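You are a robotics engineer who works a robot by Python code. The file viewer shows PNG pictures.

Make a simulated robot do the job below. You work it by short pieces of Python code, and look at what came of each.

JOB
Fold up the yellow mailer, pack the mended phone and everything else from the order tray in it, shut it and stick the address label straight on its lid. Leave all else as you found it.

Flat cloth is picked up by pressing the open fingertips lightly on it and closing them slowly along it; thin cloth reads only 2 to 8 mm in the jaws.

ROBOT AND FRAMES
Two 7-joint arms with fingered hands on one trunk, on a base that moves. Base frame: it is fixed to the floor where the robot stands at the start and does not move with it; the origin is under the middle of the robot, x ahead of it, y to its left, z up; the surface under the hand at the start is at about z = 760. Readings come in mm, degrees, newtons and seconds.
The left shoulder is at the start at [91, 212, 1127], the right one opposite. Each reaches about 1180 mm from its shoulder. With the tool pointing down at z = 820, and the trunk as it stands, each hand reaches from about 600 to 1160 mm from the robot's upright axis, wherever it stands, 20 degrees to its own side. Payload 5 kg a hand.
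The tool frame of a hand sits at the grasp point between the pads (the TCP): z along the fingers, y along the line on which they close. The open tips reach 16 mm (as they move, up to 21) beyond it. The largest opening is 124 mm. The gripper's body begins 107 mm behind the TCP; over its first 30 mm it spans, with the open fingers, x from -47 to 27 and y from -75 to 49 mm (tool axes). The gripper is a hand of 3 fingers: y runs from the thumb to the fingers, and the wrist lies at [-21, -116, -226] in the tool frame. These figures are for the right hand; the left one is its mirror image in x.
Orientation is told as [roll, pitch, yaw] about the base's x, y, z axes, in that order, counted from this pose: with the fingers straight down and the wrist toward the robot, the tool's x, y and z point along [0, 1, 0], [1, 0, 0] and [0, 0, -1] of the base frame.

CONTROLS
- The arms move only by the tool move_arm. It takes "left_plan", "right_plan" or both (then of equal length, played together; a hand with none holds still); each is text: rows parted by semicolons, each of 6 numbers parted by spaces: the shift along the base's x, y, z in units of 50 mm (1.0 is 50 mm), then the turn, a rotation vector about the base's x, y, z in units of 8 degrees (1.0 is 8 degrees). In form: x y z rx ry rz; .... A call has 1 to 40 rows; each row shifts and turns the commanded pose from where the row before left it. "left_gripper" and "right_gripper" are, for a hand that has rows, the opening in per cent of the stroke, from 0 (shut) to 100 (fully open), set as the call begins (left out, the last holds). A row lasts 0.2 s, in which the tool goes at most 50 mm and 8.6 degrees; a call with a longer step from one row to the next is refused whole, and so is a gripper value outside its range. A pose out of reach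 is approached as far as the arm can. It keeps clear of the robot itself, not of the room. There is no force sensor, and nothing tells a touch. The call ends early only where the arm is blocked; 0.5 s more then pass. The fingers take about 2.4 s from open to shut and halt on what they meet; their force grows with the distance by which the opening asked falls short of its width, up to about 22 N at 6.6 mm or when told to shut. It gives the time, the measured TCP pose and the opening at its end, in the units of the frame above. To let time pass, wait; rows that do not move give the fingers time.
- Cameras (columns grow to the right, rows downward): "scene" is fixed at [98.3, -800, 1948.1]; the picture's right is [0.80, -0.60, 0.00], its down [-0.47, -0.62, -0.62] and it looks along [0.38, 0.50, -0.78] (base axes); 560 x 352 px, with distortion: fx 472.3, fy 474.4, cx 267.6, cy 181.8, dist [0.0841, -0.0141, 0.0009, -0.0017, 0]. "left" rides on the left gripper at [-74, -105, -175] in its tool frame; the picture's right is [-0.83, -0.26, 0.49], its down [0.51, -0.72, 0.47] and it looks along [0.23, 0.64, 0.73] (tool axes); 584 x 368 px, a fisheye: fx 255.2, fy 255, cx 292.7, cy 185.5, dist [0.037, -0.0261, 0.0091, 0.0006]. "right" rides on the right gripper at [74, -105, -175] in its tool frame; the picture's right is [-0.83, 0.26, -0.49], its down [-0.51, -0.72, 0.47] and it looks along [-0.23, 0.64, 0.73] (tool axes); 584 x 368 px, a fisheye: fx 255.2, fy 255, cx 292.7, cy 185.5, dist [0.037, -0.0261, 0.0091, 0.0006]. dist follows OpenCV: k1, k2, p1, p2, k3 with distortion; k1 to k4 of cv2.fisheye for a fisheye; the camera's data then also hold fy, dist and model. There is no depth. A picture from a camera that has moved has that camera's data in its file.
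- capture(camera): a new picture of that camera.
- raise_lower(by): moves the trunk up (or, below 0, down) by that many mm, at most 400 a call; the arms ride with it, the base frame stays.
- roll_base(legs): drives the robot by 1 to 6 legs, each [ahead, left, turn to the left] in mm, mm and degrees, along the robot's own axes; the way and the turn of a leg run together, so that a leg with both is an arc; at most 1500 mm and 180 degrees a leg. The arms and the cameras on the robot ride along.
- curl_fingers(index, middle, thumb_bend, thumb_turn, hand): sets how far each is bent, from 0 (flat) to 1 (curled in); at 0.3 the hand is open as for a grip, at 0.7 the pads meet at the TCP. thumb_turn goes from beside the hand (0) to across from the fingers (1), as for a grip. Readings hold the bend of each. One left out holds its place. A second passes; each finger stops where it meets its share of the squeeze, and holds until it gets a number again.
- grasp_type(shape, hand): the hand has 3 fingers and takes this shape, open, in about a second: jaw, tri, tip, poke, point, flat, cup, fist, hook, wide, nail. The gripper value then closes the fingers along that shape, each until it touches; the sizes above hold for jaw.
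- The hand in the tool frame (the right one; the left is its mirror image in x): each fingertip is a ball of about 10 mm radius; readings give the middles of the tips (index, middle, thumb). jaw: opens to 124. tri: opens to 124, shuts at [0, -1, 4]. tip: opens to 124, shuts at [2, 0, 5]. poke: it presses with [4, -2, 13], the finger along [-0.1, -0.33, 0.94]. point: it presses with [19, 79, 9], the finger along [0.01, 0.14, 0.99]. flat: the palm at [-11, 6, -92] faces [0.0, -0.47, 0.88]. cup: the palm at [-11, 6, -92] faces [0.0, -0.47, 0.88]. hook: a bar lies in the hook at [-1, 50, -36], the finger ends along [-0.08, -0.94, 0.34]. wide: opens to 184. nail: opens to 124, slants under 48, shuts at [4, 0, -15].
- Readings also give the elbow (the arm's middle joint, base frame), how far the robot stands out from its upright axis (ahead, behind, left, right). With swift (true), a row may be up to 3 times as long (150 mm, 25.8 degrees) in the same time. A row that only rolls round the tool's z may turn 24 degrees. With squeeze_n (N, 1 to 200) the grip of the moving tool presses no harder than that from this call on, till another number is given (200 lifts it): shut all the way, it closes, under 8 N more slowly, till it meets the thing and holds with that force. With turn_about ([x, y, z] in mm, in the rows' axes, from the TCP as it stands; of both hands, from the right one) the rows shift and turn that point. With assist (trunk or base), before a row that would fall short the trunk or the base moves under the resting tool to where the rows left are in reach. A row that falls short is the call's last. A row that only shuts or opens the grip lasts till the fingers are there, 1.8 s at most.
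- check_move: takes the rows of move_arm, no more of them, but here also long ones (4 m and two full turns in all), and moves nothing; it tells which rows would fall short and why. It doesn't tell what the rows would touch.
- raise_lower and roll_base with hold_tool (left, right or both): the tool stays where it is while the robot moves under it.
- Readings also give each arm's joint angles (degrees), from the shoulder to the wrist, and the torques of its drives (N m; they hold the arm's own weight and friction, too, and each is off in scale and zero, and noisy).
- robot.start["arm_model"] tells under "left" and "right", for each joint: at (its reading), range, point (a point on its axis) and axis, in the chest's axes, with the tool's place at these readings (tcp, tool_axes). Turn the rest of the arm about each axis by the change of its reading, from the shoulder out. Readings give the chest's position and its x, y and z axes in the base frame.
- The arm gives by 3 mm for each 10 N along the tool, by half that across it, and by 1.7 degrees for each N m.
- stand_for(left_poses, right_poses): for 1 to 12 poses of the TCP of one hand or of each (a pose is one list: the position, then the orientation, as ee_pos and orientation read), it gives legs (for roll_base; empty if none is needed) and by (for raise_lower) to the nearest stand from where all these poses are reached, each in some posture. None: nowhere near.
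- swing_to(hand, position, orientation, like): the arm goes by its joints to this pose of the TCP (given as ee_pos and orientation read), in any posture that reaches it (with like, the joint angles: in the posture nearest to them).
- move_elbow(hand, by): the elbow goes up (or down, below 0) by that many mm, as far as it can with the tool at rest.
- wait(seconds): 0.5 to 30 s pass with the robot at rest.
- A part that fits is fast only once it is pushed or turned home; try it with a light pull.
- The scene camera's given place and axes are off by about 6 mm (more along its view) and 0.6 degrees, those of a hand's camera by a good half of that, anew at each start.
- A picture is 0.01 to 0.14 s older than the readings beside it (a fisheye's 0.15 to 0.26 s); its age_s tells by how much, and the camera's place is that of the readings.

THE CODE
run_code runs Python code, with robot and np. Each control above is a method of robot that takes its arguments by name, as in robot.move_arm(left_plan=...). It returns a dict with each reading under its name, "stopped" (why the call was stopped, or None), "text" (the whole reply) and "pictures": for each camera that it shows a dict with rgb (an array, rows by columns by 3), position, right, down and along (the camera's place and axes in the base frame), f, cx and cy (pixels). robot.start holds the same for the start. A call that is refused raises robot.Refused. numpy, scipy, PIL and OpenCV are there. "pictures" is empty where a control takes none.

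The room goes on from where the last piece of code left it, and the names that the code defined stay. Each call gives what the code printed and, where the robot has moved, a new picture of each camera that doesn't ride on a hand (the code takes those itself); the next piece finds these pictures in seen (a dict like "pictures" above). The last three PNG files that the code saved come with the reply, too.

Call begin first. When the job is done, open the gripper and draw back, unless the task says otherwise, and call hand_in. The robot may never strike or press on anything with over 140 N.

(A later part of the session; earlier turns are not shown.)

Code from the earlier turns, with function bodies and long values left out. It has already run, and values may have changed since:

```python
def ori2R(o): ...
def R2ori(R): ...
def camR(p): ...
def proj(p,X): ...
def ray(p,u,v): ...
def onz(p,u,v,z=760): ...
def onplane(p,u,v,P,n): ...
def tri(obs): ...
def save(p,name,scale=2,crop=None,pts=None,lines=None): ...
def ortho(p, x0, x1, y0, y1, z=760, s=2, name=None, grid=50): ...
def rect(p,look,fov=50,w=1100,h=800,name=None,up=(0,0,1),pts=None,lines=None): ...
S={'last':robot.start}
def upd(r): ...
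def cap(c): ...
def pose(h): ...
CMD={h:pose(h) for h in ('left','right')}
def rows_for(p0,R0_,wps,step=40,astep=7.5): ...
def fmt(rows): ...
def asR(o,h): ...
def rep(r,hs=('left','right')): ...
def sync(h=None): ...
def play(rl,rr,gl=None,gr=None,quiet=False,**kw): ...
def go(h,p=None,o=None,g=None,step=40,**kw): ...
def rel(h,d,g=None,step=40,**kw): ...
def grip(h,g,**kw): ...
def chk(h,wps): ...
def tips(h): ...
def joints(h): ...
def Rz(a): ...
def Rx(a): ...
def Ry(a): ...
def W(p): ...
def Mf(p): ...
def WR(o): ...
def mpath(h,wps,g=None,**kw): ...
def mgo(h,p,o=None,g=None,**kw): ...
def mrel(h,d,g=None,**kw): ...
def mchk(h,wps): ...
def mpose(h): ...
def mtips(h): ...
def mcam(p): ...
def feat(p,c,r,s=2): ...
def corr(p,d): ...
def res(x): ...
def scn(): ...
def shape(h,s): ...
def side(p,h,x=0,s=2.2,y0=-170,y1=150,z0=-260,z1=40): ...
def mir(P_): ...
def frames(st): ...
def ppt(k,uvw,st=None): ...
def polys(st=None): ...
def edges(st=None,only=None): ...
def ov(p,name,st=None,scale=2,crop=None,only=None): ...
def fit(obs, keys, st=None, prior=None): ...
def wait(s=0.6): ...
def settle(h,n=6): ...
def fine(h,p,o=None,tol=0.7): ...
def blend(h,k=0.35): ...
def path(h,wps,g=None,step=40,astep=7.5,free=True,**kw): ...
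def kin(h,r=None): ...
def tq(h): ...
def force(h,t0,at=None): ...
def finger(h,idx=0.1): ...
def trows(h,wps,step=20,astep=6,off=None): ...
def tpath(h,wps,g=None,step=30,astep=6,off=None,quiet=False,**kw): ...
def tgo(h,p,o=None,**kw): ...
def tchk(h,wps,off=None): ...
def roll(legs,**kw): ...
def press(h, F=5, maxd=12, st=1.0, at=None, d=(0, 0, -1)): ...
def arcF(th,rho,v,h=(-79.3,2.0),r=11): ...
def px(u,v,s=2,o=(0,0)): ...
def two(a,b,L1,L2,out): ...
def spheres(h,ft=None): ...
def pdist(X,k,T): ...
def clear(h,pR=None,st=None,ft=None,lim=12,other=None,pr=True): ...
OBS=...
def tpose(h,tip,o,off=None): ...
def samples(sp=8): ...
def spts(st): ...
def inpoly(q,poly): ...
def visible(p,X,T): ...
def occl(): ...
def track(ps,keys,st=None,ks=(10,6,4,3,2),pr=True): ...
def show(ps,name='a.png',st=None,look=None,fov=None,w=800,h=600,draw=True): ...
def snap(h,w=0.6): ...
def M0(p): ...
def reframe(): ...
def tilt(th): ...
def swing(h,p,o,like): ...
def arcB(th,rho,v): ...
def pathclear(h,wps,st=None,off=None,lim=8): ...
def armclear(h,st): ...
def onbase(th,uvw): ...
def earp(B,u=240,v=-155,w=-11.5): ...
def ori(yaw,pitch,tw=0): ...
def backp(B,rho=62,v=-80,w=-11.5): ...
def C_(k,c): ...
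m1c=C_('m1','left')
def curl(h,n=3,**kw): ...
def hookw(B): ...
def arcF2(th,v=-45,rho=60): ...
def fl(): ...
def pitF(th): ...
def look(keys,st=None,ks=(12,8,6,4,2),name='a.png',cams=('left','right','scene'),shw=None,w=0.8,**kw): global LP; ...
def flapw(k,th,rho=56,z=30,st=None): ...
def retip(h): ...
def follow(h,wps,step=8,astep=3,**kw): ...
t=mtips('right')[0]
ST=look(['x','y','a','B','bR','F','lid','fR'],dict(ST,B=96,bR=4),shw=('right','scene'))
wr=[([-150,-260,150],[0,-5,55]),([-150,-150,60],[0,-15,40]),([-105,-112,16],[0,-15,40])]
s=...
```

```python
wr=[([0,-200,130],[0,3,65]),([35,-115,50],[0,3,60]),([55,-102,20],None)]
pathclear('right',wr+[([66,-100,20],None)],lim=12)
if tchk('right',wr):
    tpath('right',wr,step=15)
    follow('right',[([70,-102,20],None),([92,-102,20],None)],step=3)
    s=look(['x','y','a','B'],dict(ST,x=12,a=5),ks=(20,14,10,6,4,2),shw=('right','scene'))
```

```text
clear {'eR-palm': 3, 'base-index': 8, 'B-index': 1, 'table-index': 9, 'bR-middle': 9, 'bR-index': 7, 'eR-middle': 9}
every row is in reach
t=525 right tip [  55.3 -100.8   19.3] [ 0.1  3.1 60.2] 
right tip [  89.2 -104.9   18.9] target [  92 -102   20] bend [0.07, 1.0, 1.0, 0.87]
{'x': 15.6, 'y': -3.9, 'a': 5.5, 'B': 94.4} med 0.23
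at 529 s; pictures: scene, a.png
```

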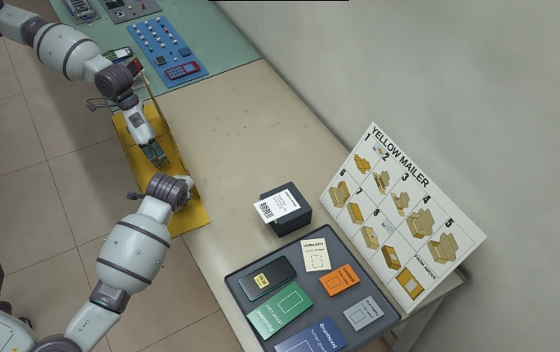

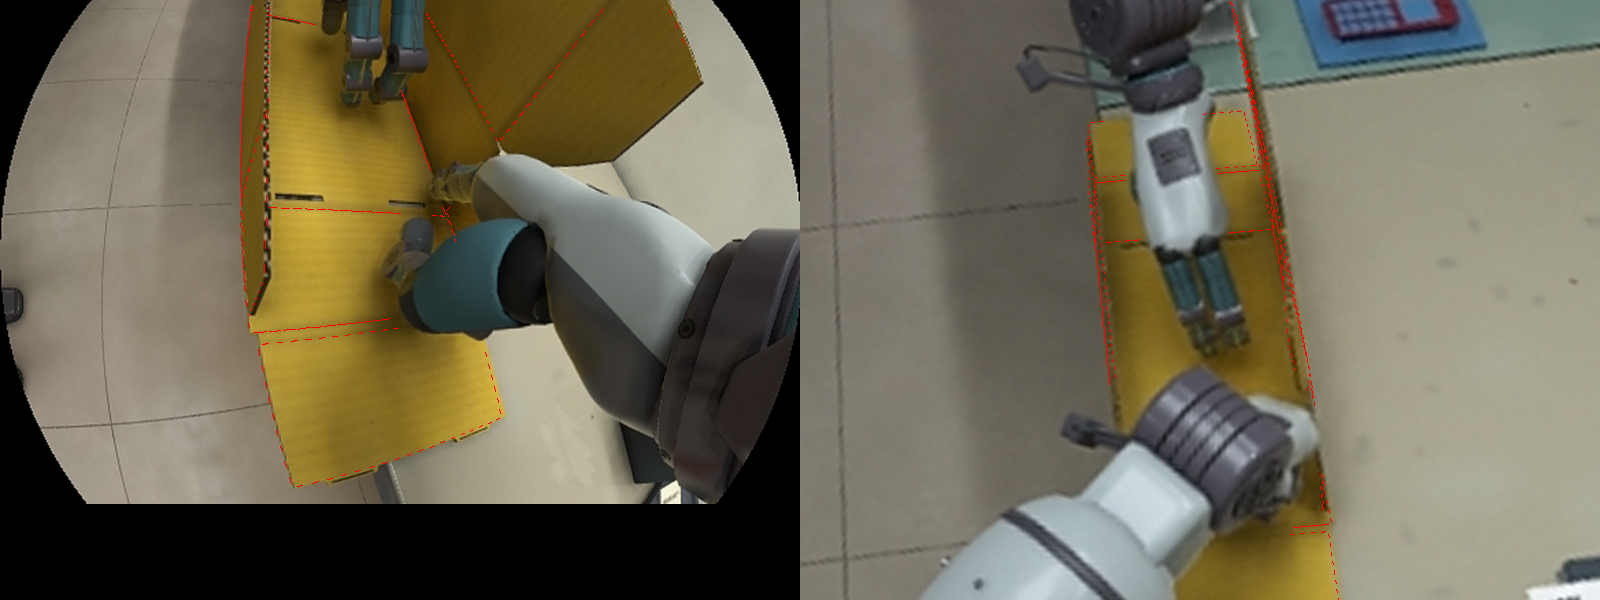

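```python
follow('right',[([106,-102,20],None)],step=3)
tpath('right',[([70,-115,40],None),([20,-220,130],[0,3,70])],step=15)
ST=look(['x','y','a','B','lid'],dict(s,x=s['x']+10,a=s['a']+3.5),ks=(14,10,6,4,2)); reframe()
oh=Ry(-4)@ori2R([0,0,-90])
mgo('left',[10,35,30],Ry(-10)@ori2R([0,0,-90]),step=10)
mgo('left',[20,35,26],step=5); press('left',3,maxd=20,at=lambda:tips('left')[:2].mean(0))
```

```text
right tip [105.6 -99.9  21.7] target [ 106 -102   20] bend [0.04, 1.0, 1.0, 0.87]
t=534 right tip [  18.6 -221.7  131.5] [ 0.1  3.  70.1] 
{'x': 26.4, 'y': -3.3, 'a': 9.5, 'B': 97.9, 'lid': -0.3} med 0.26
frame [-86.3  -2.8] 2.3
t=535.4 stop=None | l [441.8, 241.6, 788.5] [10.0, 0.0, -96.9] gap 86.6
t=536.3 stop=None | l [452.2, 238.0, 786.3] [10.0, 0.0, -96.9] gap 86.6
press left steps 6 f [0.5 0.4 4.4] cmd [20.3 34.5 18.3] tips [[12.8, -18.1, 13.5], [36.3, -17.6, 18.4], [19.6, 88.8, 15.3]]
at 540 s; pictures: scene
```

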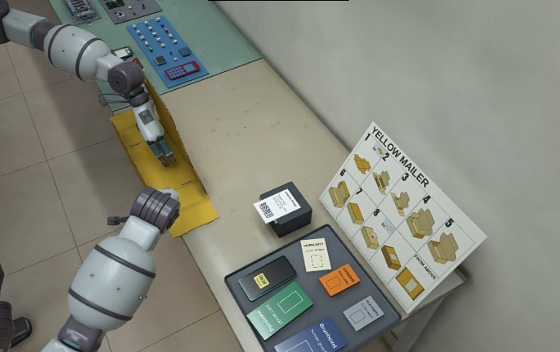

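```python
mrel('left',[0,0,-3],free=False,quiet=True); print(fl())
ST=look(['x','y','a','B','lid','F','bR'],ks=(6,4,2)); retip('right')
def inB(B,v=-95,rho=62): return ppt('B',(79.3+rho,v,11.5),dict(ST,B=B))
wr=[(inB(98)+[-15,-10,10],[0,0,55]),(inB(98),None)]
pathclear('right',wr,lim=10); clear('right',tpose('right',inB(70),[0,0,55]),dict(ST,B=70),lim=10)
tpath('right',wr,step=15); follow('right',[(inB(b),None) for b in (88,80,71)],step=4)
s1=look(['x','y','a','B','lid'],dict(ST,B=72),ks=(10,6,4,2))
follow('right',[(inB(100)+[-10,-10,0],None)],step=6)
s=look(['x','y','a','B','lid'],dict(s1,B=88),ks=(10,6,4,2),shw=('right','scene'),w=2)
```

```text
[-1.6  2.1  9.8]
{'x': 0.1, 'y': -0.0, 'a': 0.0, 'B': 98.9, 'lid': -1.5, 'F': 91.2, 'bR': 0.2} med 0.25
clear {'B-index': 0, 'lid-index': 4, 'eR-middle': 0, 'eR-palm': -5, 'bR-index': 9, 'eR-index': 6}
{'B-index': 1, 'lid-index': 9}
t=546 right tip [ 58.5 -94.5  60.5] [ 0.2  0.1 54.6] 
right tip [ 88.8 -95.3  63.6] target [ 88.8 -95.   63.4] bend [0.03, 1.0, 1.0, 0.87]
{'x': 0.5, 'y': -0.5, 'a': 0.1, 'B': 71.4, 'lid': -0.8} med 0.25
right tip [  46.6 -105.8   61.2] target [  47.4 -105.    60.1] bend [0.03, 1.0, 1.0, 0.87]
{'x': 0.0, 'y': -0.6, 'a': -0.1, 'B': 83.5, 'lid': -0.0} med 0.22
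at 553 s; pictures: scene, a.png
```

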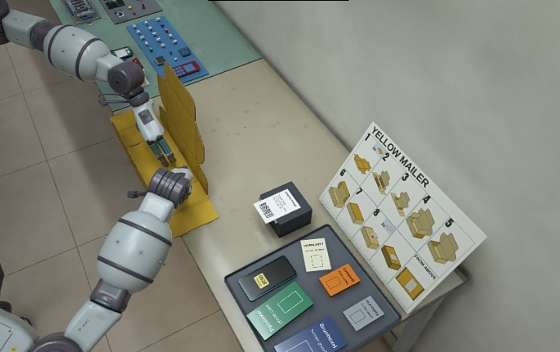

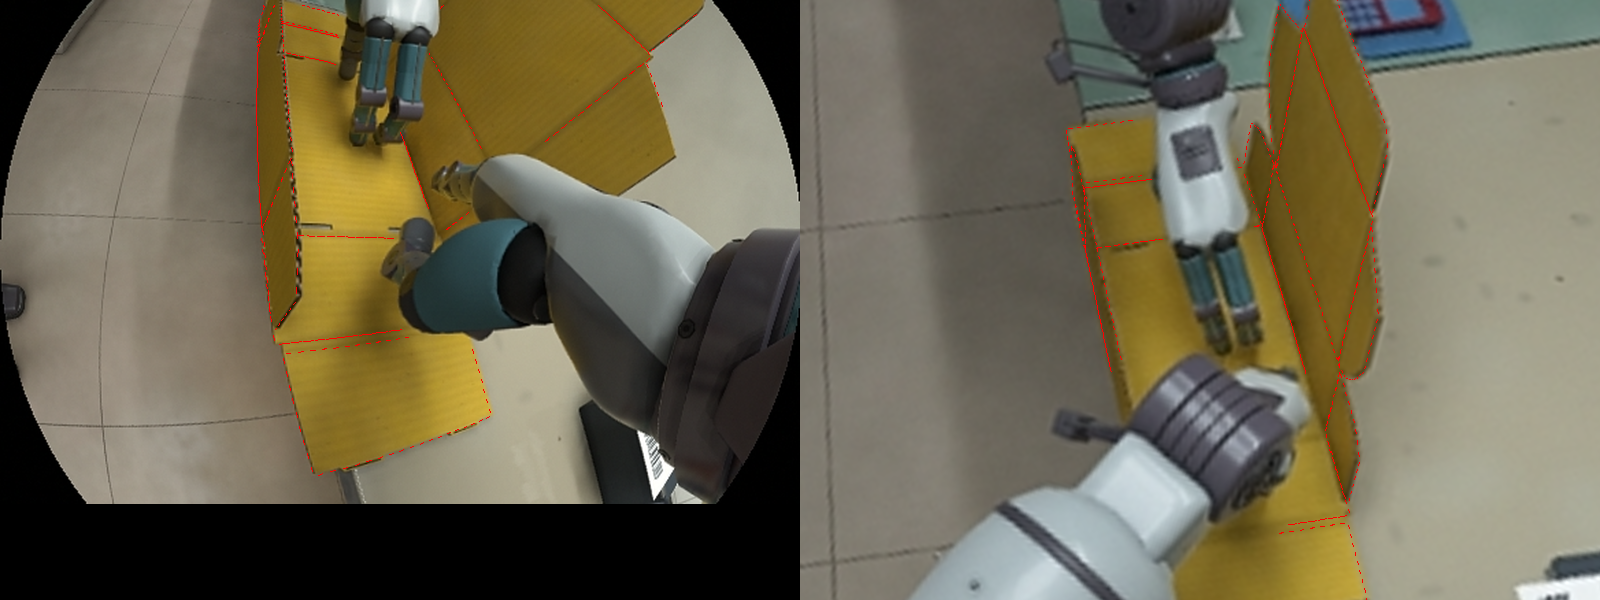

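```python
ST=dict(s); reframe()
def flapw(k,th,rho=60,z=15,st=None,w=-11.5):
    sg=1 if k[1]=='L' else -1; u=(79.3+z)*(1 if k[0]=='b' else -1)
    return ppt(k,(u,sg*(120+rho),w),dict(st or ST,**{k:th}))
wr=[([30,-170,110],[0,5,70]),([60,-235,110],[0,8,78]),([108,-225,50],[0,8,84]),(flapw('bR',0)+[10,0,1],[0,8,86])]
retip('right'); pathclear('right',wr,lim=10)
if tchk('right',wr):
    tpath('right',wr,step=15); follow('right',[(flapw('bR',th),None) for th in (0,15,30)],step=4)
    s=look(['x','y','a','B','bR'],dict(ST,bR=26,B=87),shw=('right','left')); print(fl())
```

```text
frame [-86.3  -3.5] 2.2
clear {'bR-index': 7, 'table-index': 5}
every row is in reach
t=558 right tip [ 103.1 -181.    17. ] [-0.2  7.9 85.7] 
right tip [  64.4 -177.3   20.1] target [  61.1 -177.7   18.2] bend [0.0, 1.0, 1.0, 0.87]
{'x': 0.2, 'y': 0.8, 'a': 0.0, 'B': 92.1, 'bR': 24.3} med 0.23
[-0.1  0.5  9. ]
at 563 s; pictures: scene, a.png
```

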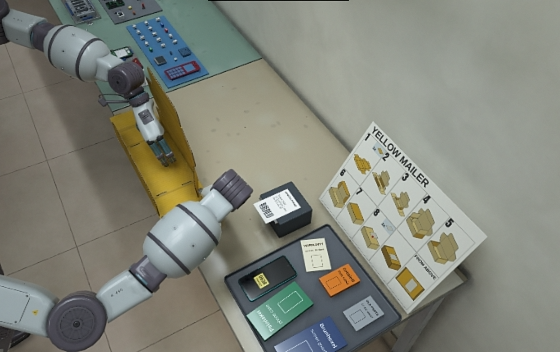

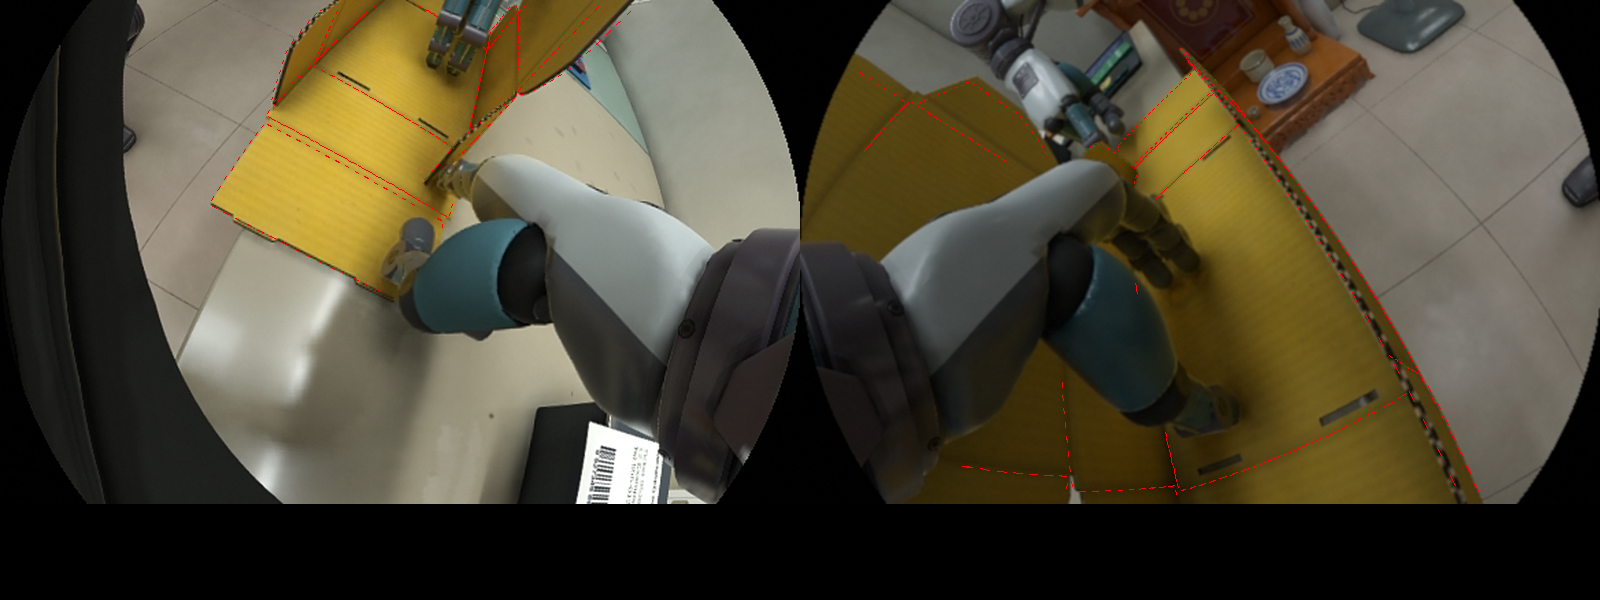

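```python
ST.update(B=92.,bR=24.)
c=Mf(CMD['left'][0]); mgo('left',c+[0,0,0.5],Ry(3)@ori2R([0,0,-90]),free=False,astep=2); print(fl())
s=look(['x','y','a','B','lid','bR'],dict(ST,B=89),shw=('right','scene')); clear('left',pose('left'),s,lim=10)
```

```text
t=564.5 stop=None | l [453.1, 239.4, 779.0] [-2.6, -0.7, -97.2] gap 83.3
  err left [1.4 0.3 3.7]
[ 3.1 -0.8  4.1]
{'x': -1.0, 'y': -1.4, 'a': -0.4, 'B': 86.9, 'lid': 0.1, 'bR': 21.3} med 0.24
{'base-index': 4, 'base-thumb': 3, 'base-middle': 3, 'lid-wrist': -3, 'tuck-wrist': 0, 'eL-wrist': -15, 'table-index': 5, 'table-thumb': 4, 'table-middle': 4}
at 565 s; pictures: scene, a.png
```

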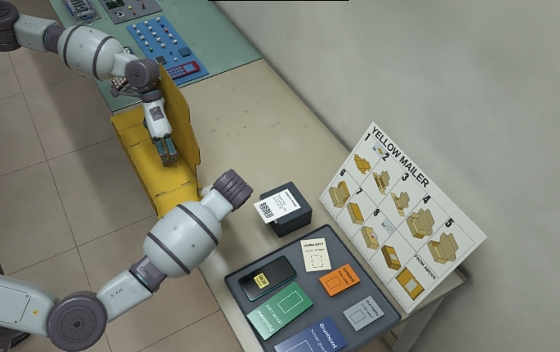

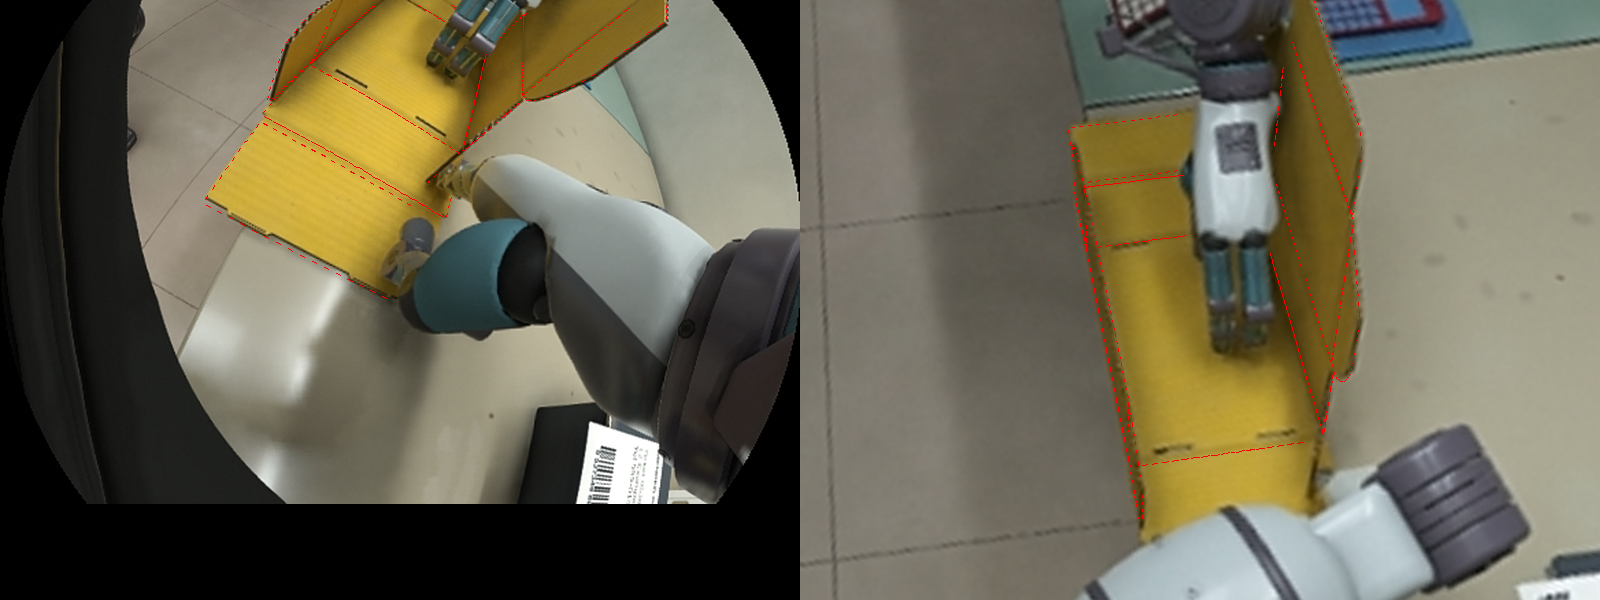

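```python
mrel('left',[0,0,-2],free=False,quiet=True)
ST=dict(s); ST['B']=88.; reframe()
for ths in ((35,50,65),(80,100)):
    follow('right',[(flapw('bR',th),[0,8,86-th*0.08]) for th in ths],step=5)
    s=look(['x','y','a','B','bR'],dict(ST,bR=ths[-1]-5),shw=('right','left'))
    if abs(s['a'])>2 or s['bR']<ths[-1]-18: break
```

```text
err left [ 1.2 -0.2  6.3]
frame [-87.2  -4.9] 1.8
right tip [  29.7 -154.7   16.4] target [  30.3 -155.8   17.7] bend [0.01, 1.0, 1.0, 0.87]
{'x': -0.6, 'y': 2.4, 'a': -0.3, 'B': 87.1, 'bR': 64.5} med 0.23
right tip [  17.4 -121.5   16.4] target [  18.8 -120.9   18.1] bend [0.01, 1.0, 1.0, 0.87]
{'x': -0.3, 'y': 3.7, 'a': -0.2, 'B': 87.1, 'bR': 99.7} med 0.27
at 573 s; pictures: scene, a.png
```

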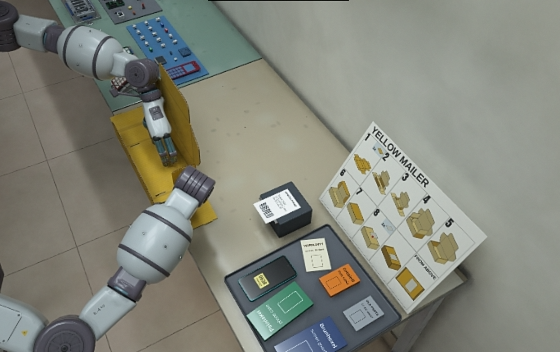

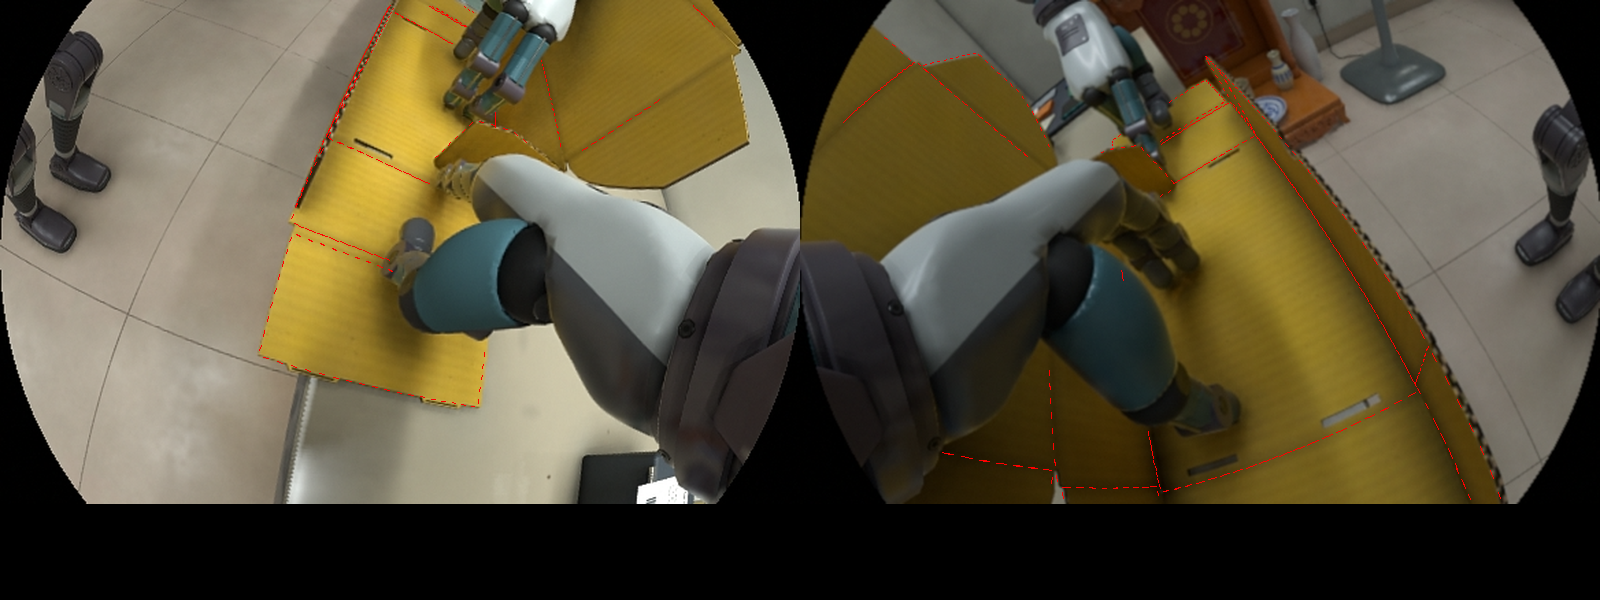

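```python
ST.update(y=2.0)
follow('right',[(flapw('bR',th),[0,8,86-th*0.1]) for th in (116,132)],step=5)
s1=look(['x','y','a','B','bR'],dict(ST,bR=130))
follow('right',[(flapw('bR',112),None),([12,-140,20],None),([5,-175,25],None)],step=8)
s=look(['x','y','a','B','bR'],dict(s1,bR=88),shw=('right','left'),w=2)
```

```text
right tip [ 25.9 -87.7  15.9] target [ 27.6 -86.4  17.8] bend [0.01, 1.0, 1.0, 0.87]
{'x': -0.9, 'y': 2.3, 'a': -0.2, 'B': 86.9, 'bR': 132.2} med 0.25
right tip [   3.6 -174.9   24.1] target [   5 -175   25] bend [0.0, 1.0, 1.0, 0.87]
{'x': 0.1, 'y': 3.4, 'a': -0.2, 'B': 87.1, 'bR': 92.0} med 0.28
at 583 s; pictures: scene, a.png
```

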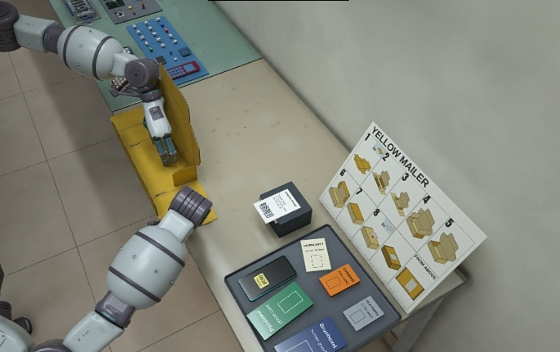

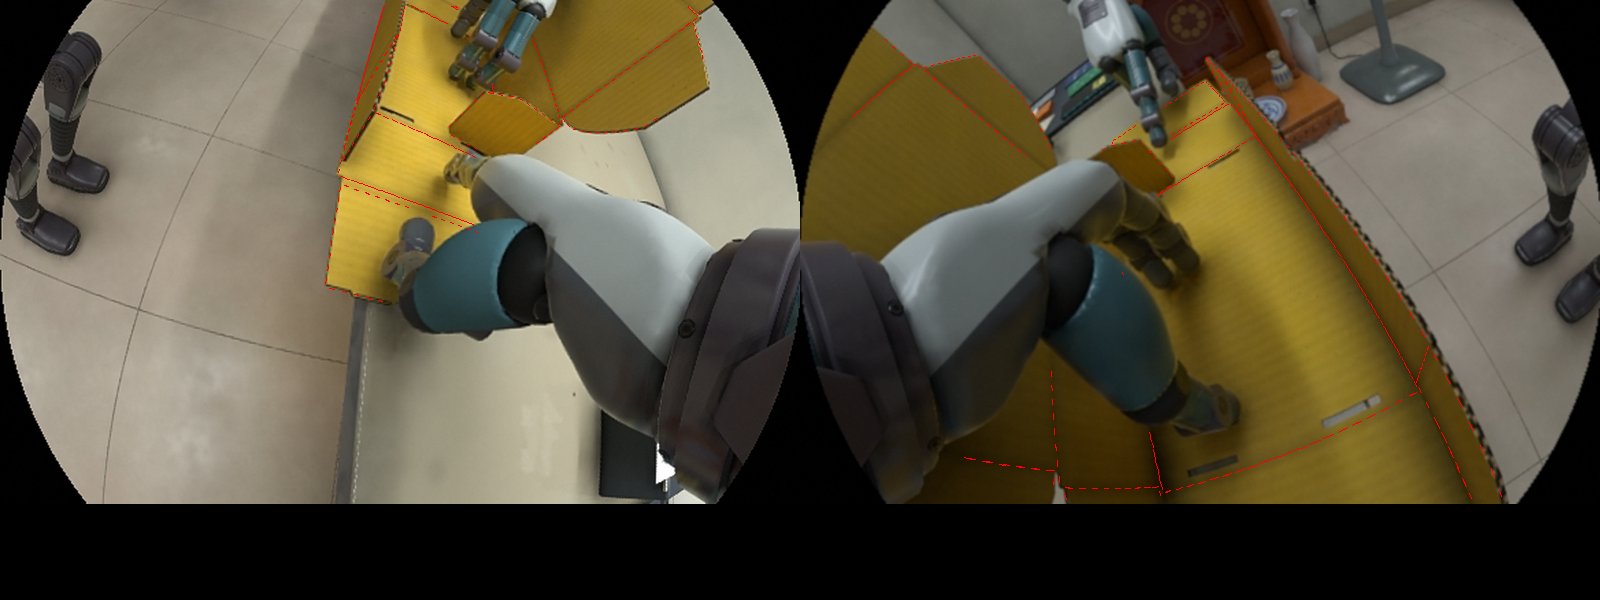

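```python
ST=dict(s); ST['y']=2.0; reframe(); retip('right')
def inF(F,v=-95,rho=62): return ppt('F',(-79.3-rho,v,11.5),dict(ST,F=F))
wr=[([-25,-150,70],[0,8,90]),(inF(91,-112)+[8,0,0],[0,8,100])]
pathclear('right',wr,lim=10); clear('right',tpose('right',inF(72,-112),[0,8,100]),dict(ST,F=72),lim=10)
w2=[(inF(91,-112)+[8,0,0],None),([-50,-215,75],None),([-110,-225,60],[0,8,92]),(flapw('fR',0)+[-14,0,1],[0,8,90])]
pathclear('right',wr+w2,lim=10); tchk('right',wr+[(inF(72,-112),None)]+w2+[(flapw('fR',130),None)])
```

```text
frame [-87.2  -2.9] 1.6
clear {'F-index': 8, 'fR-index': 9}
{'F-index': 0, 'fR-thumb': 9, 'fR-index': 3}
clear {'F-index': 8, 'fR-index': 9}
every row is in reach
at 583 s; pictures: scene
```

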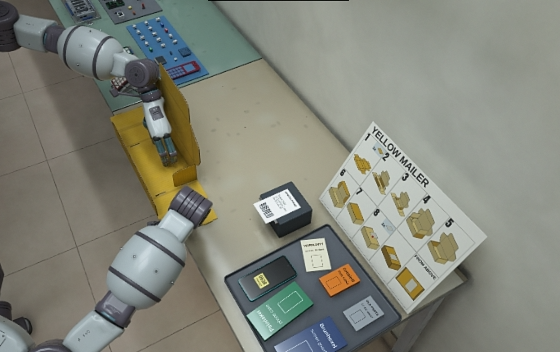

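```python
tpath('right',wr,step=15); follow('right',[(inF(f,-112),None) for f in (82,73)],step=4)
tpath('right',w2[:2],step=15)
s=look(['x','y','a','F','fR'],dict(ST,F=84)); ST.update(F=s['F'],fR=s['fR'])
w2[-1]=(flapw('fR',0)+[-12,0,1],[0,8,90]); retip('right'); tpath('right',w2[2:],step=15)
follow('right',[(flapw('fR',th),None) for th in (0,15,30)],step=4)
s=look(['x','y','a','F','fR'],dict(ST,fR=26,F=88),shw=('right','left'))
```

```text
t=585 right tip [ -58.7 -111.9   62.4] [ 0.   7.7 99.9] 
right tip [ -85.9 -112.2   62.7] target [ -86.4 -112.    63.7] bend [0.0, 1.0, 1.0, 0.87]
t=590 right tip [ -49.1 -214.8   73.6] [-0.   7.7 99.8] 
{'x': 0.3, 'y': 1.3, 'a': -0.2, 'F': 84.6, 'fR': 1.3} med 0.1
t=593 right tip [-106.1 -178.3   15.7] [ 0.   8.3 90.1] 
right tip [ -60.7 -175.7   18.1] target [ -60.8 -177.7   17.8] bend [0.0, 1.0, 1.0, 0.87]
{'x': -0.4, 'y': 1.2, 'a': 0.1, 'F': 93.1, 'fR': 27.7} med 0.27
at 597 s; pictures: scene, a.png
```

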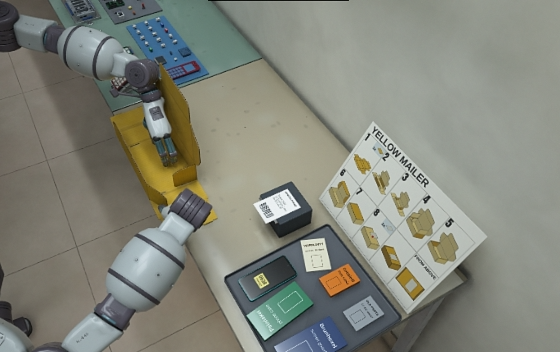

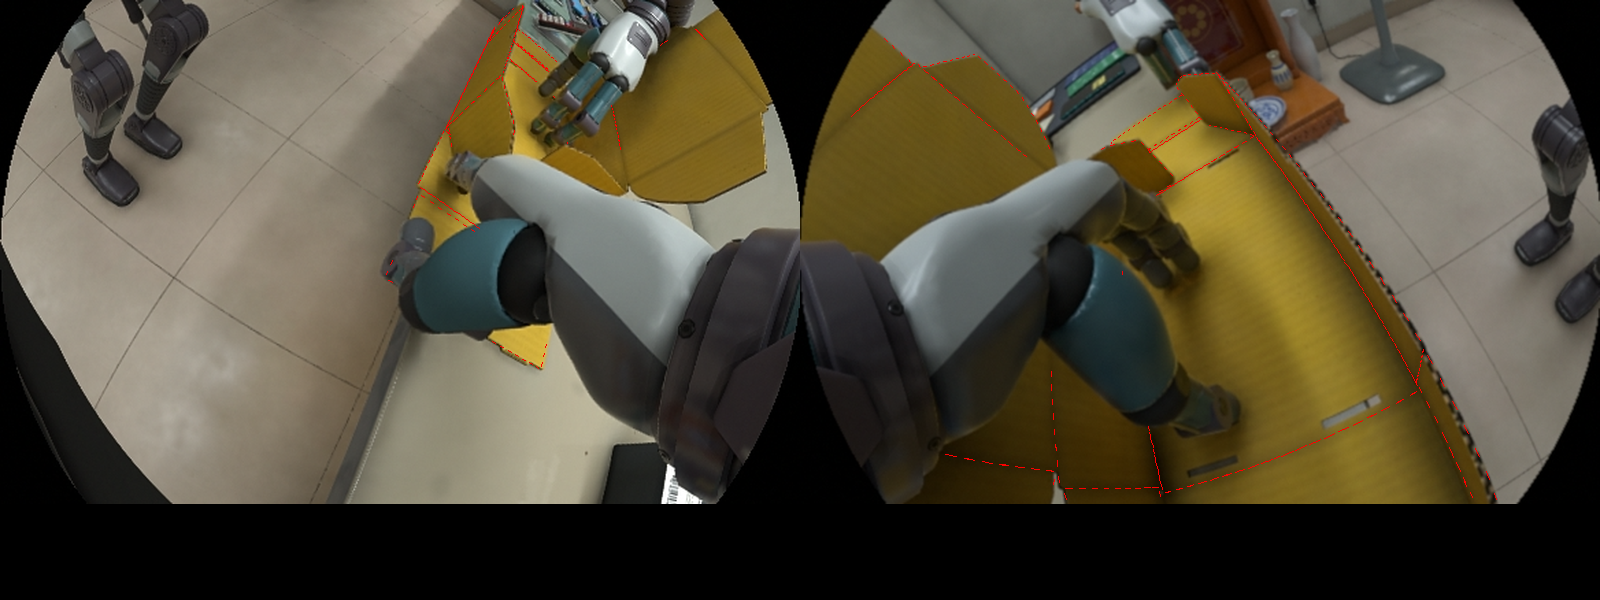

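```python
ST.update(F=91.)
for ths in ((45,),(55,68),(84,100),(116,132)):
    follow('right',[(flapw('fR',th),None) for th in ths],step=5)
    s=look(['x','y','a','F','fR'],dict(ST,fR=ths[-1]-4),shw=('right','left'))
    if abs(s['a'])>1.5 or s['fR']<ths[-1]-14: break
else:
    follow('right',[(flapw('fR',112),None),([-15,-140,20],None),([-10,-185,30],None)],step=8)
    s=look(['x','y','a','F','fR','bR','B'],dict(s,fR=91),shw=('right','left'),w=2)
```

```text
right tip [ -45.1 -170.4   14.3] target [ -44.7 -170.6   15.4] bend [0.0, 1.0, 1.0, 0.87]
{'x': -0.4, 'y': 2.0, 'a': 0.0, 'F': 91.8, 'fR': 46.6} med 0.26
right tip [ -27.6 -154.7   15.7] target [ -27.7 -153.1   15.1] bend [0.0, 1.0, 1.0, 0.87]
{'x': -0.6, 'y': 1.6, 'a': -0.1, 'F': 91.2, 'fR': 68.6} med 0.3
right tip [ -16.2 -122.9   15. ] target [ -18.  -120.9   14.9] bend [0.0, 1.0, 1.0, 0.87]
{'x': -0.3, 'y': 2.0, 'a': -0.0, 'F': 91.1, 'fR': 99.3} med 0.26
right tip [-24.9 -89.1  12.8] target [-26.8 -88.4  15.1] bend [0.0, 1.0, 1.0, 0.87]
{'x': -0.1, 'y': 1.4, 'a': 0.1, 'F': 91.7, 'fR': 130.7} med 0.24
right tip [  -9.7 -184.9   29. ] target [ -10 -185   30] bend [0.0, 1.0, 1.0, 0.87]
{'x': -0.1, 'y': 1.9, 'a': -0.2, 'F': 90.7, 'fR': 90.7, 'bR': 92.2, 'B': 86.7} med 0.25
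at 615 s; pictures: scene, a.png
```

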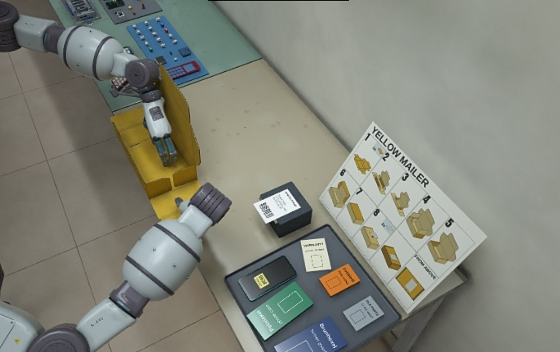

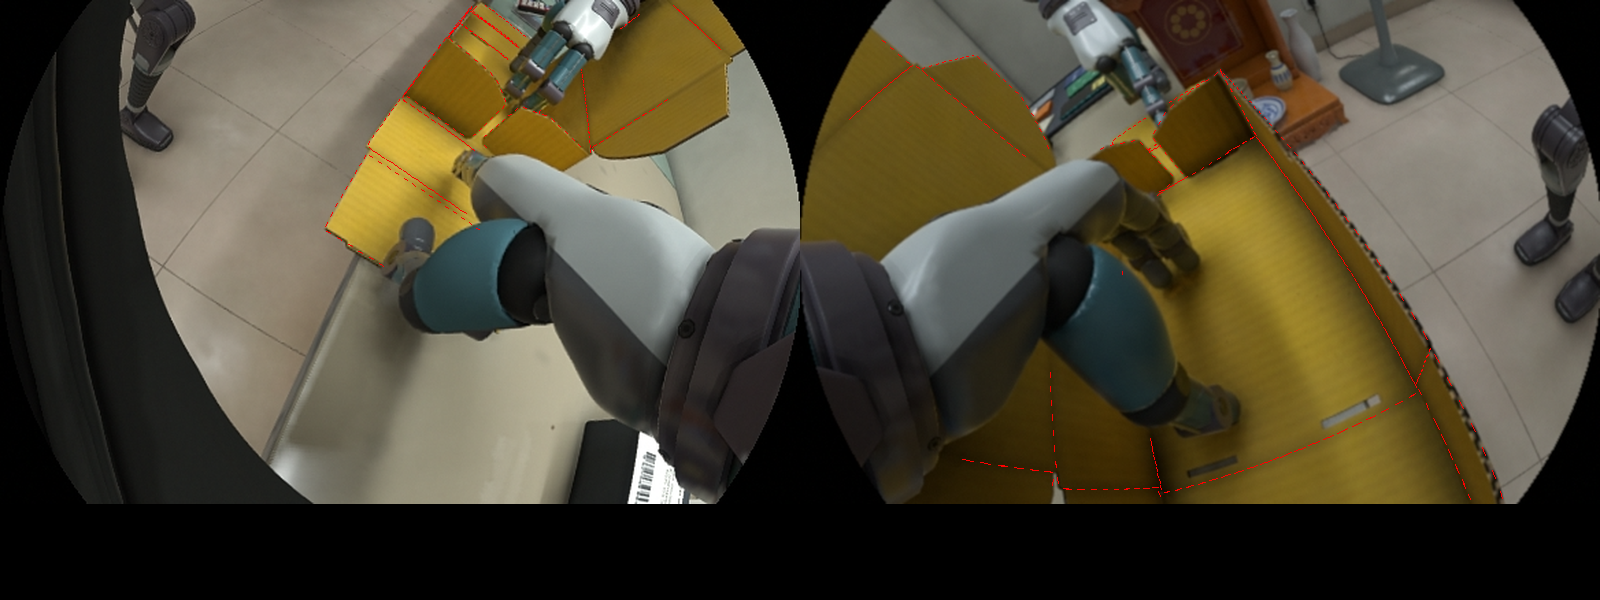

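```python
ST=dict(s); ST['y']=1.0; reframe()
m3c=C_('m3','left'); m2c=C_('m2','left')
for a,b in [((808,265),(332,627)),((853,290),(358,623)),((778,402),(398,715)),((868,338),(408,626))]:
    X,e=tri([(m3c,*px(*a)),(m1c,*px(*b))]); print(M0(X).round(),e)
blend('right'); tpath('right',[([-10,-220,120],None),([-60,-280,200],[0,0,60])])
shape('right','jaw')
mrel('left',[-4,0,15],free=False); blend('left',1)
wl=[([0,35,45],Ry(-12)@ori2R([0,0,-90])),([-10,40,140],None),([-60,250,200],[0,0,-70])]
pathclear('left',wl,off=[0,0,0],lim=10); mpath('left',wl,step=20)
finger('left',0.03); settle('right')
```

```text
frame [-87.3  -1.9] 1.3
[  7. 453.  72.] [1.3, 1.3]
[ 10. 396.  74.] [1.6, 1.6]
[-104.  389.   17.] [0.3, 0.3]
[ 14. 384.   1.] [0.1, 0.1]
t=617 right tip [ -59.1 -280.5  199.1] [-0.2  0.2 60.2] 
jaw [0.29, 0.37, 0.32, 0.96] [[9.5, 71.8, 2.2], [-15.2, 60.3, 4.8], [0.2, -68.4, 4.2]] 114.3
t=618.9 stop=None | l [448.2, 240.6, 787.6] [-2.8, -0.2, -97.3] gap 85.2
clear {}
t=623.2 stop=None | l [401.9, 464.7, 959.6] [0.1, 0.1, -78.6] gap 84.3
point [0.27, 0.99, 0.97, 0.61] [[-18.8, 79.7, -1.7], [14.0, -9.4, -67.9], [-23.5, 40.2, -32.4]] 0.2
left [0.28, 1.0, 1.0, 0.87] [[-19.1, 77.8, 0.5], [14.4, -9.2, -69.0], [-23.5, 37.0, -32.1]] 119.2
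left [0.01, 1.0, 1.0, 0.87] [[-15.0, 116.0, -27.7], [14.4, -9.2, -69.0], [-23.5, 37.0, -32.1]] 64.4
right [0.31, 0.3, 0.3, 0.97] [[9.5, 71.5, 4.3], [-14.7, 71.1, 4.1], [-0.1, -71.9, 1.4]] 120.9
at 631 s; pictures: scene
```

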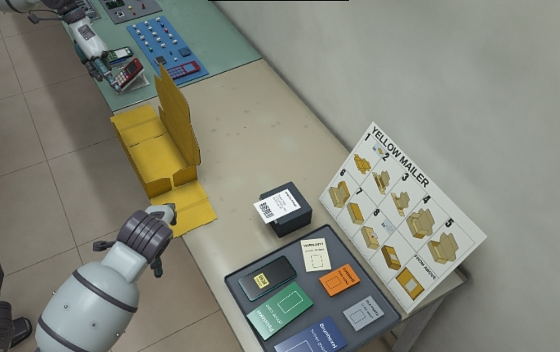

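```python
OBS['dphone']=(-120,25,378,465,85)
ST=look(['x','y','a','F','B','lid','fR','bR','fL','bL','eL','eR'],shw=('right','left')); reframe()
ohR=Ry(-11)@ori2R([0,0,90])
wr=[([-20,-120,190],ohR),([0,-35,130],None),([12,-35,45],None)]
pathclear('right',wr,off=[0,0,0],lim=15)
if tchk('right',wr,off=[0,0,0]):
    mpath('right',wr[:2],g=70); mpath('right',wr[2:],step=15); mgo('right',[12,-35,28],step=8); armclear('right',ST)
    press('right',8,maxd=20,at=lambda:tips('right')[:2].mean(0))
retip('left')
wl=[([60,235,130],[0,8,-78]),([108,225,50],[0,8,-84]),(flapw('bL',0)+[12,0,1],[0,8,-86])]
pathclear('left',wl,lim=20); tchk('left',wl)
```

```text
{'x': -1.6, 'y': -0.4, 'a': 0.1, 'F': 92.7, 'B': 87.5, 'lid': -1.5, 'fR': 91.8, 'bR': 92.6, 'fL': 0.3, 'bL': -0.7, 'eL': -0.9, 'eR': 4.6} med 0.24
frame [-89.   -2.3] 1.5
clear {'bR-thumb': -2, 'fR-thumb': 4}
every row is in reach
t=634.4 stop=None | r [420.7, 171.8, 886.4] [-10.9, -0.1, 82.0] gap 86.4
  err right [ 1.  -1.9 -3.1]
t=636.7 stop=None | r [431.0, 172.0, 805.0] [-10.9, -0.2, 82.1] gap 86.4
t=637.7 stop=None | r [433.0, 172.2, 788.4] [-10.9, -0.2, 82.1] gap 86.4
forearm {'lid': 42, 'tuck': 43, 'eR': 36}
press right steps 12 f [ 1.3 -0.3  9.2] cmd [ 12.5 -34.9  14.3] tips [[5.1, 17.9, 14.9], [27.8, 18.7, 19.2], [14.1, -89.4, 17.0]]
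clear {'dphone-thumb': 14, 'bL-index': 10, 'table-index': 5, 'sL-index': 17, 'table-thumb': 20}
every row is in reach
at 644 s; pictures: scene, a.png
```

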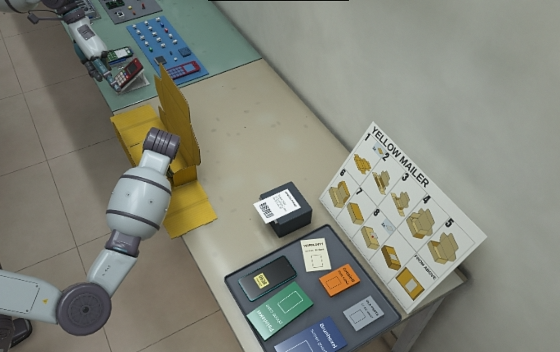

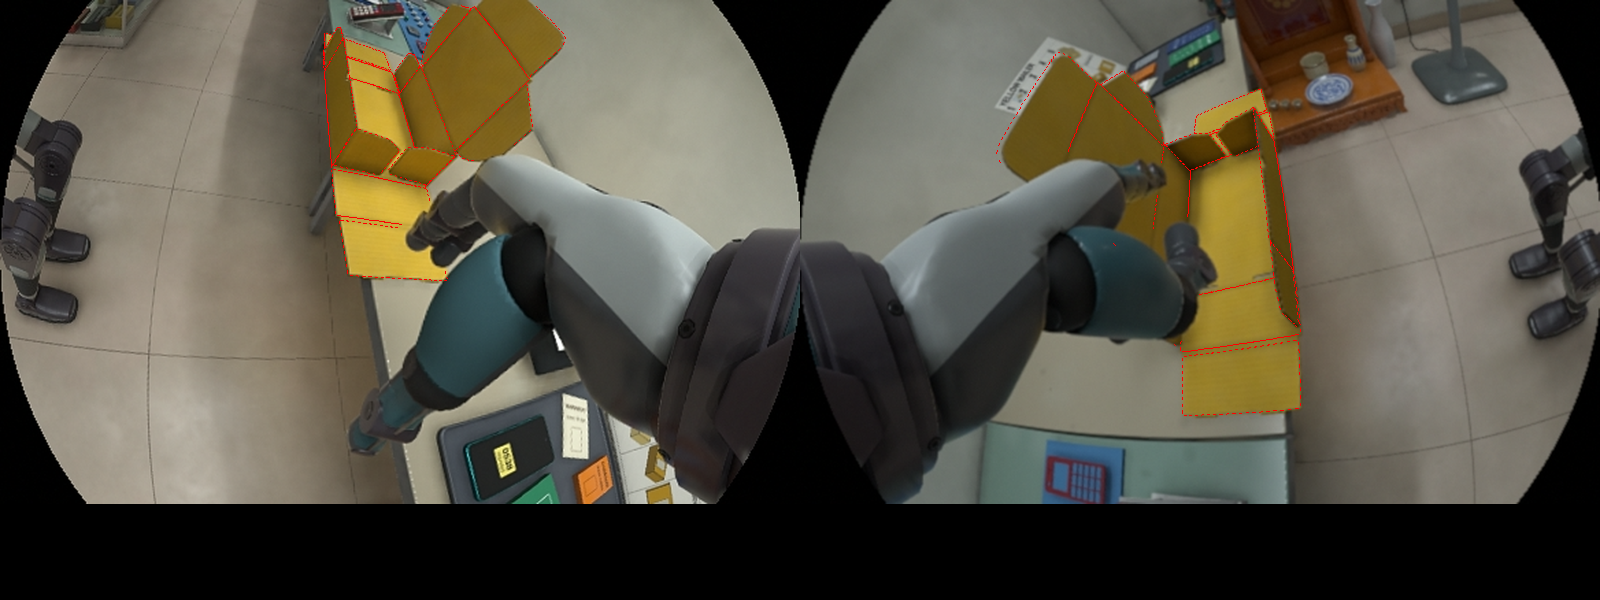

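```python
def fr_(): return force('right',S['t0right'],tips('right')[:2].mean(0))
wl=[([60,210,135],[0,10,-80]),([108,205,75],[0,12,-86]),(flapw('bL',0)+[12,0,1],[0,10,-86])]
c=pathclear('left',wl,lim=30)
def foldflap(h,k,orif):
    wall='B' if k[0]=='b' else 'F'
    for ths in ((0,15,30),(45,62),(80,100),(116,132)):
        follow(h,[(flapw(k,th),orif(th)) for th in ths],step=5)
        s=look(['x','y','a',wall,k],dict(ST,**{k:ths[-1]-4}),shw=('right','left'))
        if abs(s['a'])>1.5 or s[k]<ths[-1]-14: return s
    sg=1 if k[1]=='L' else -1; su=1 if k[0]=='b' else -1
    follow(h,[(flapw(k,112),None),([14*su,140*sg,20],None),([10*su,180*sg,30],None)],step=8); blend(h)
    return look(['x','y','a',wall,k],dict(s,**{k:91}),shw=('right','left'),w=2)
if min(v for k,v in c.items() if k[:2]=='dp' or k=='table-index')>3:
    tpath('left',wl,step=15)
    s=foldflap('left','bL',lambda th:[0,10,-86+th*0.1])
```

```text
clear {'eL-index': 29, 'bL-index': 10, 'table-index': 5, 'sL-index': 17, 'tL-index': 27, 'iL-thumb': 25, 'table-thumb': 23}
t=649 left tip [104.3 181.2  17.3] [  0.1  10.  -86.1] 
left tip [ 59.5 184.2  11.4] target [ 59.9 177.7  16.9] bend [0.04, 1.0, 1.0, 0.87]
{'x': 1.1, 'y': 0.4, 'a': 0.1, 'B': 88.9, 'bL': 25.1} med 0.25
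left tip [ 44.8 157.   18. ] target [ 32.4 158.3  18.1] bend [0.06, 1.0, 1.0, 0.87]
{'x': 1.3, 'y': -0.0, 'a': 0.1, 'B': 92.7, 'bL': 69.1} med 0.24
left tip [ 31.8 112.9  27.4] target [ 18.9 120.9  18.7] bend [0.0, 1.0, 1.0, 0.87]
{'x': 1.7, 'y': -0.4, 'a': 0.3, 'B': 88.6, 'bL': 103.4} med 0.27
left tip [29.  92.5 15. ] target [27.7 88.4 18.3] bend [0.03, 1.0, 1.0, 0.87]
{'x': 2.1, 'y': -0.4, 'a': 0.2, 'B': 88.3, 'bL': 125.9} med 0.25
left tip [  9.9 178.5  30.9] target [ 10 180  30] bend [0.04, 1.0, 1.0, 0.87]
{'x': 1.4, 'y': -0.8, 'a': -0.0, 'B': 88.1, 'bL': 91.8} med 0.23
at 671 s; pictures: scene, a.png
```

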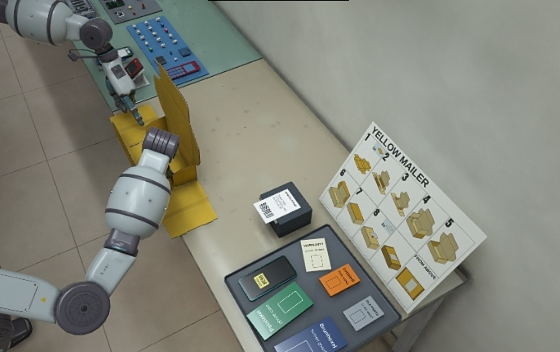

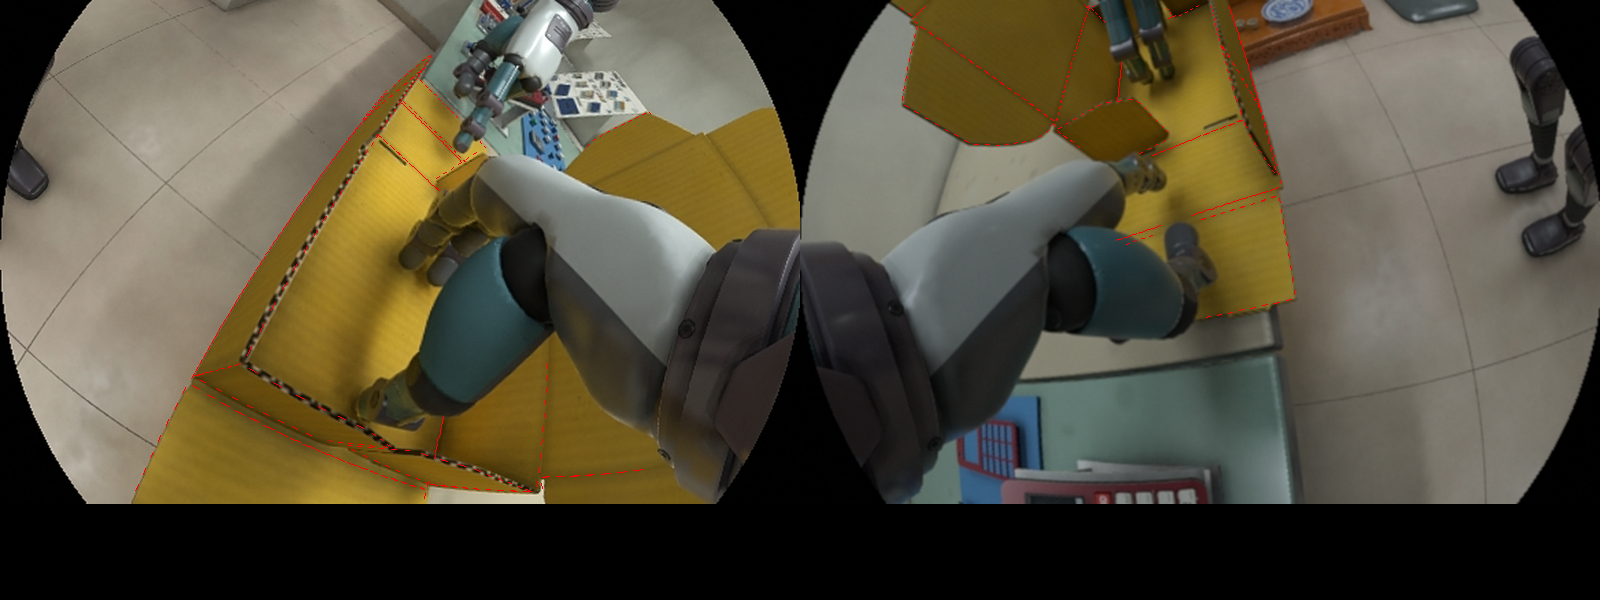

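```python
ST=dict(s); reframe(); retip('left')
wl=[([-10,190,115],[0,10,-88]),([-108,195,115],[0,10,-90]),(flapw('fL',0)+[-14,0,1],[0,10,-90])]
c=pathclear('left',wl,lim=25)
if tchk('left',wl+[(flapw('fL',130),None)]) and min(c.values())>3:
    tpath('left',wl,step=15)
    s=foldflap('left','fL',lambda th:[0,10,-90])
```

```text
frame [-87.6  -3.1] 1.5
clear {'fL-index': 14, 'sL-index': 18}
every row is in reach
t=675 left tip [-103.1  178.7   18.3] [ -0.2  10.2 -90. ] 
left tip [-62.9 179.4  14. ] target [-58.6 177.7  15. ] bend [0.04, 1.0, 1.0, 0.87]
{'x': -0.1, 'y': -0.4, 'a': 0.0, 'F': 92.7, 'fL': 37.9} med 0.28
left tip [-30.  163.2  11.1] target [-31.1 158.3  13.7] bend [0.02, 1.0, 1.0, 0.87]
{'x': 0.2, 'y': 0.9, 'a': 0.1, 'F': 93.0, 'fL': 69.9} med 0.25
left tip [-24.7 122.   11.4] target [-17.6 120.9  13.1] bend [0.03, 1.0, 1.0, 0.87]
{'x': 0.3, 'y': 0.4, 'a': 0.2, 'F': 93.0, 'fL': 96.1} med 0.26
left tip [-25.6  83.6  12.9] target [-26.4  88.4  13.5] bend [0.03, 1.0, 1.0, 0.87]
{'x': 0.2, 'y': 1.3, 'a': 0.3, 'F': 92.3, 'fL': 124.8} med 0.26
left tip [ -9.  183.7  29.3] target [-10 180  30] bend [0.03, 1.0, 1.0, 0.87]
{'x': -0.4, 'y': 0.6, 'a': 0.1, 'F': 92.0, 'fL': 92.4} med 0.25
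at 698 s; pictures: scene, a.png
```

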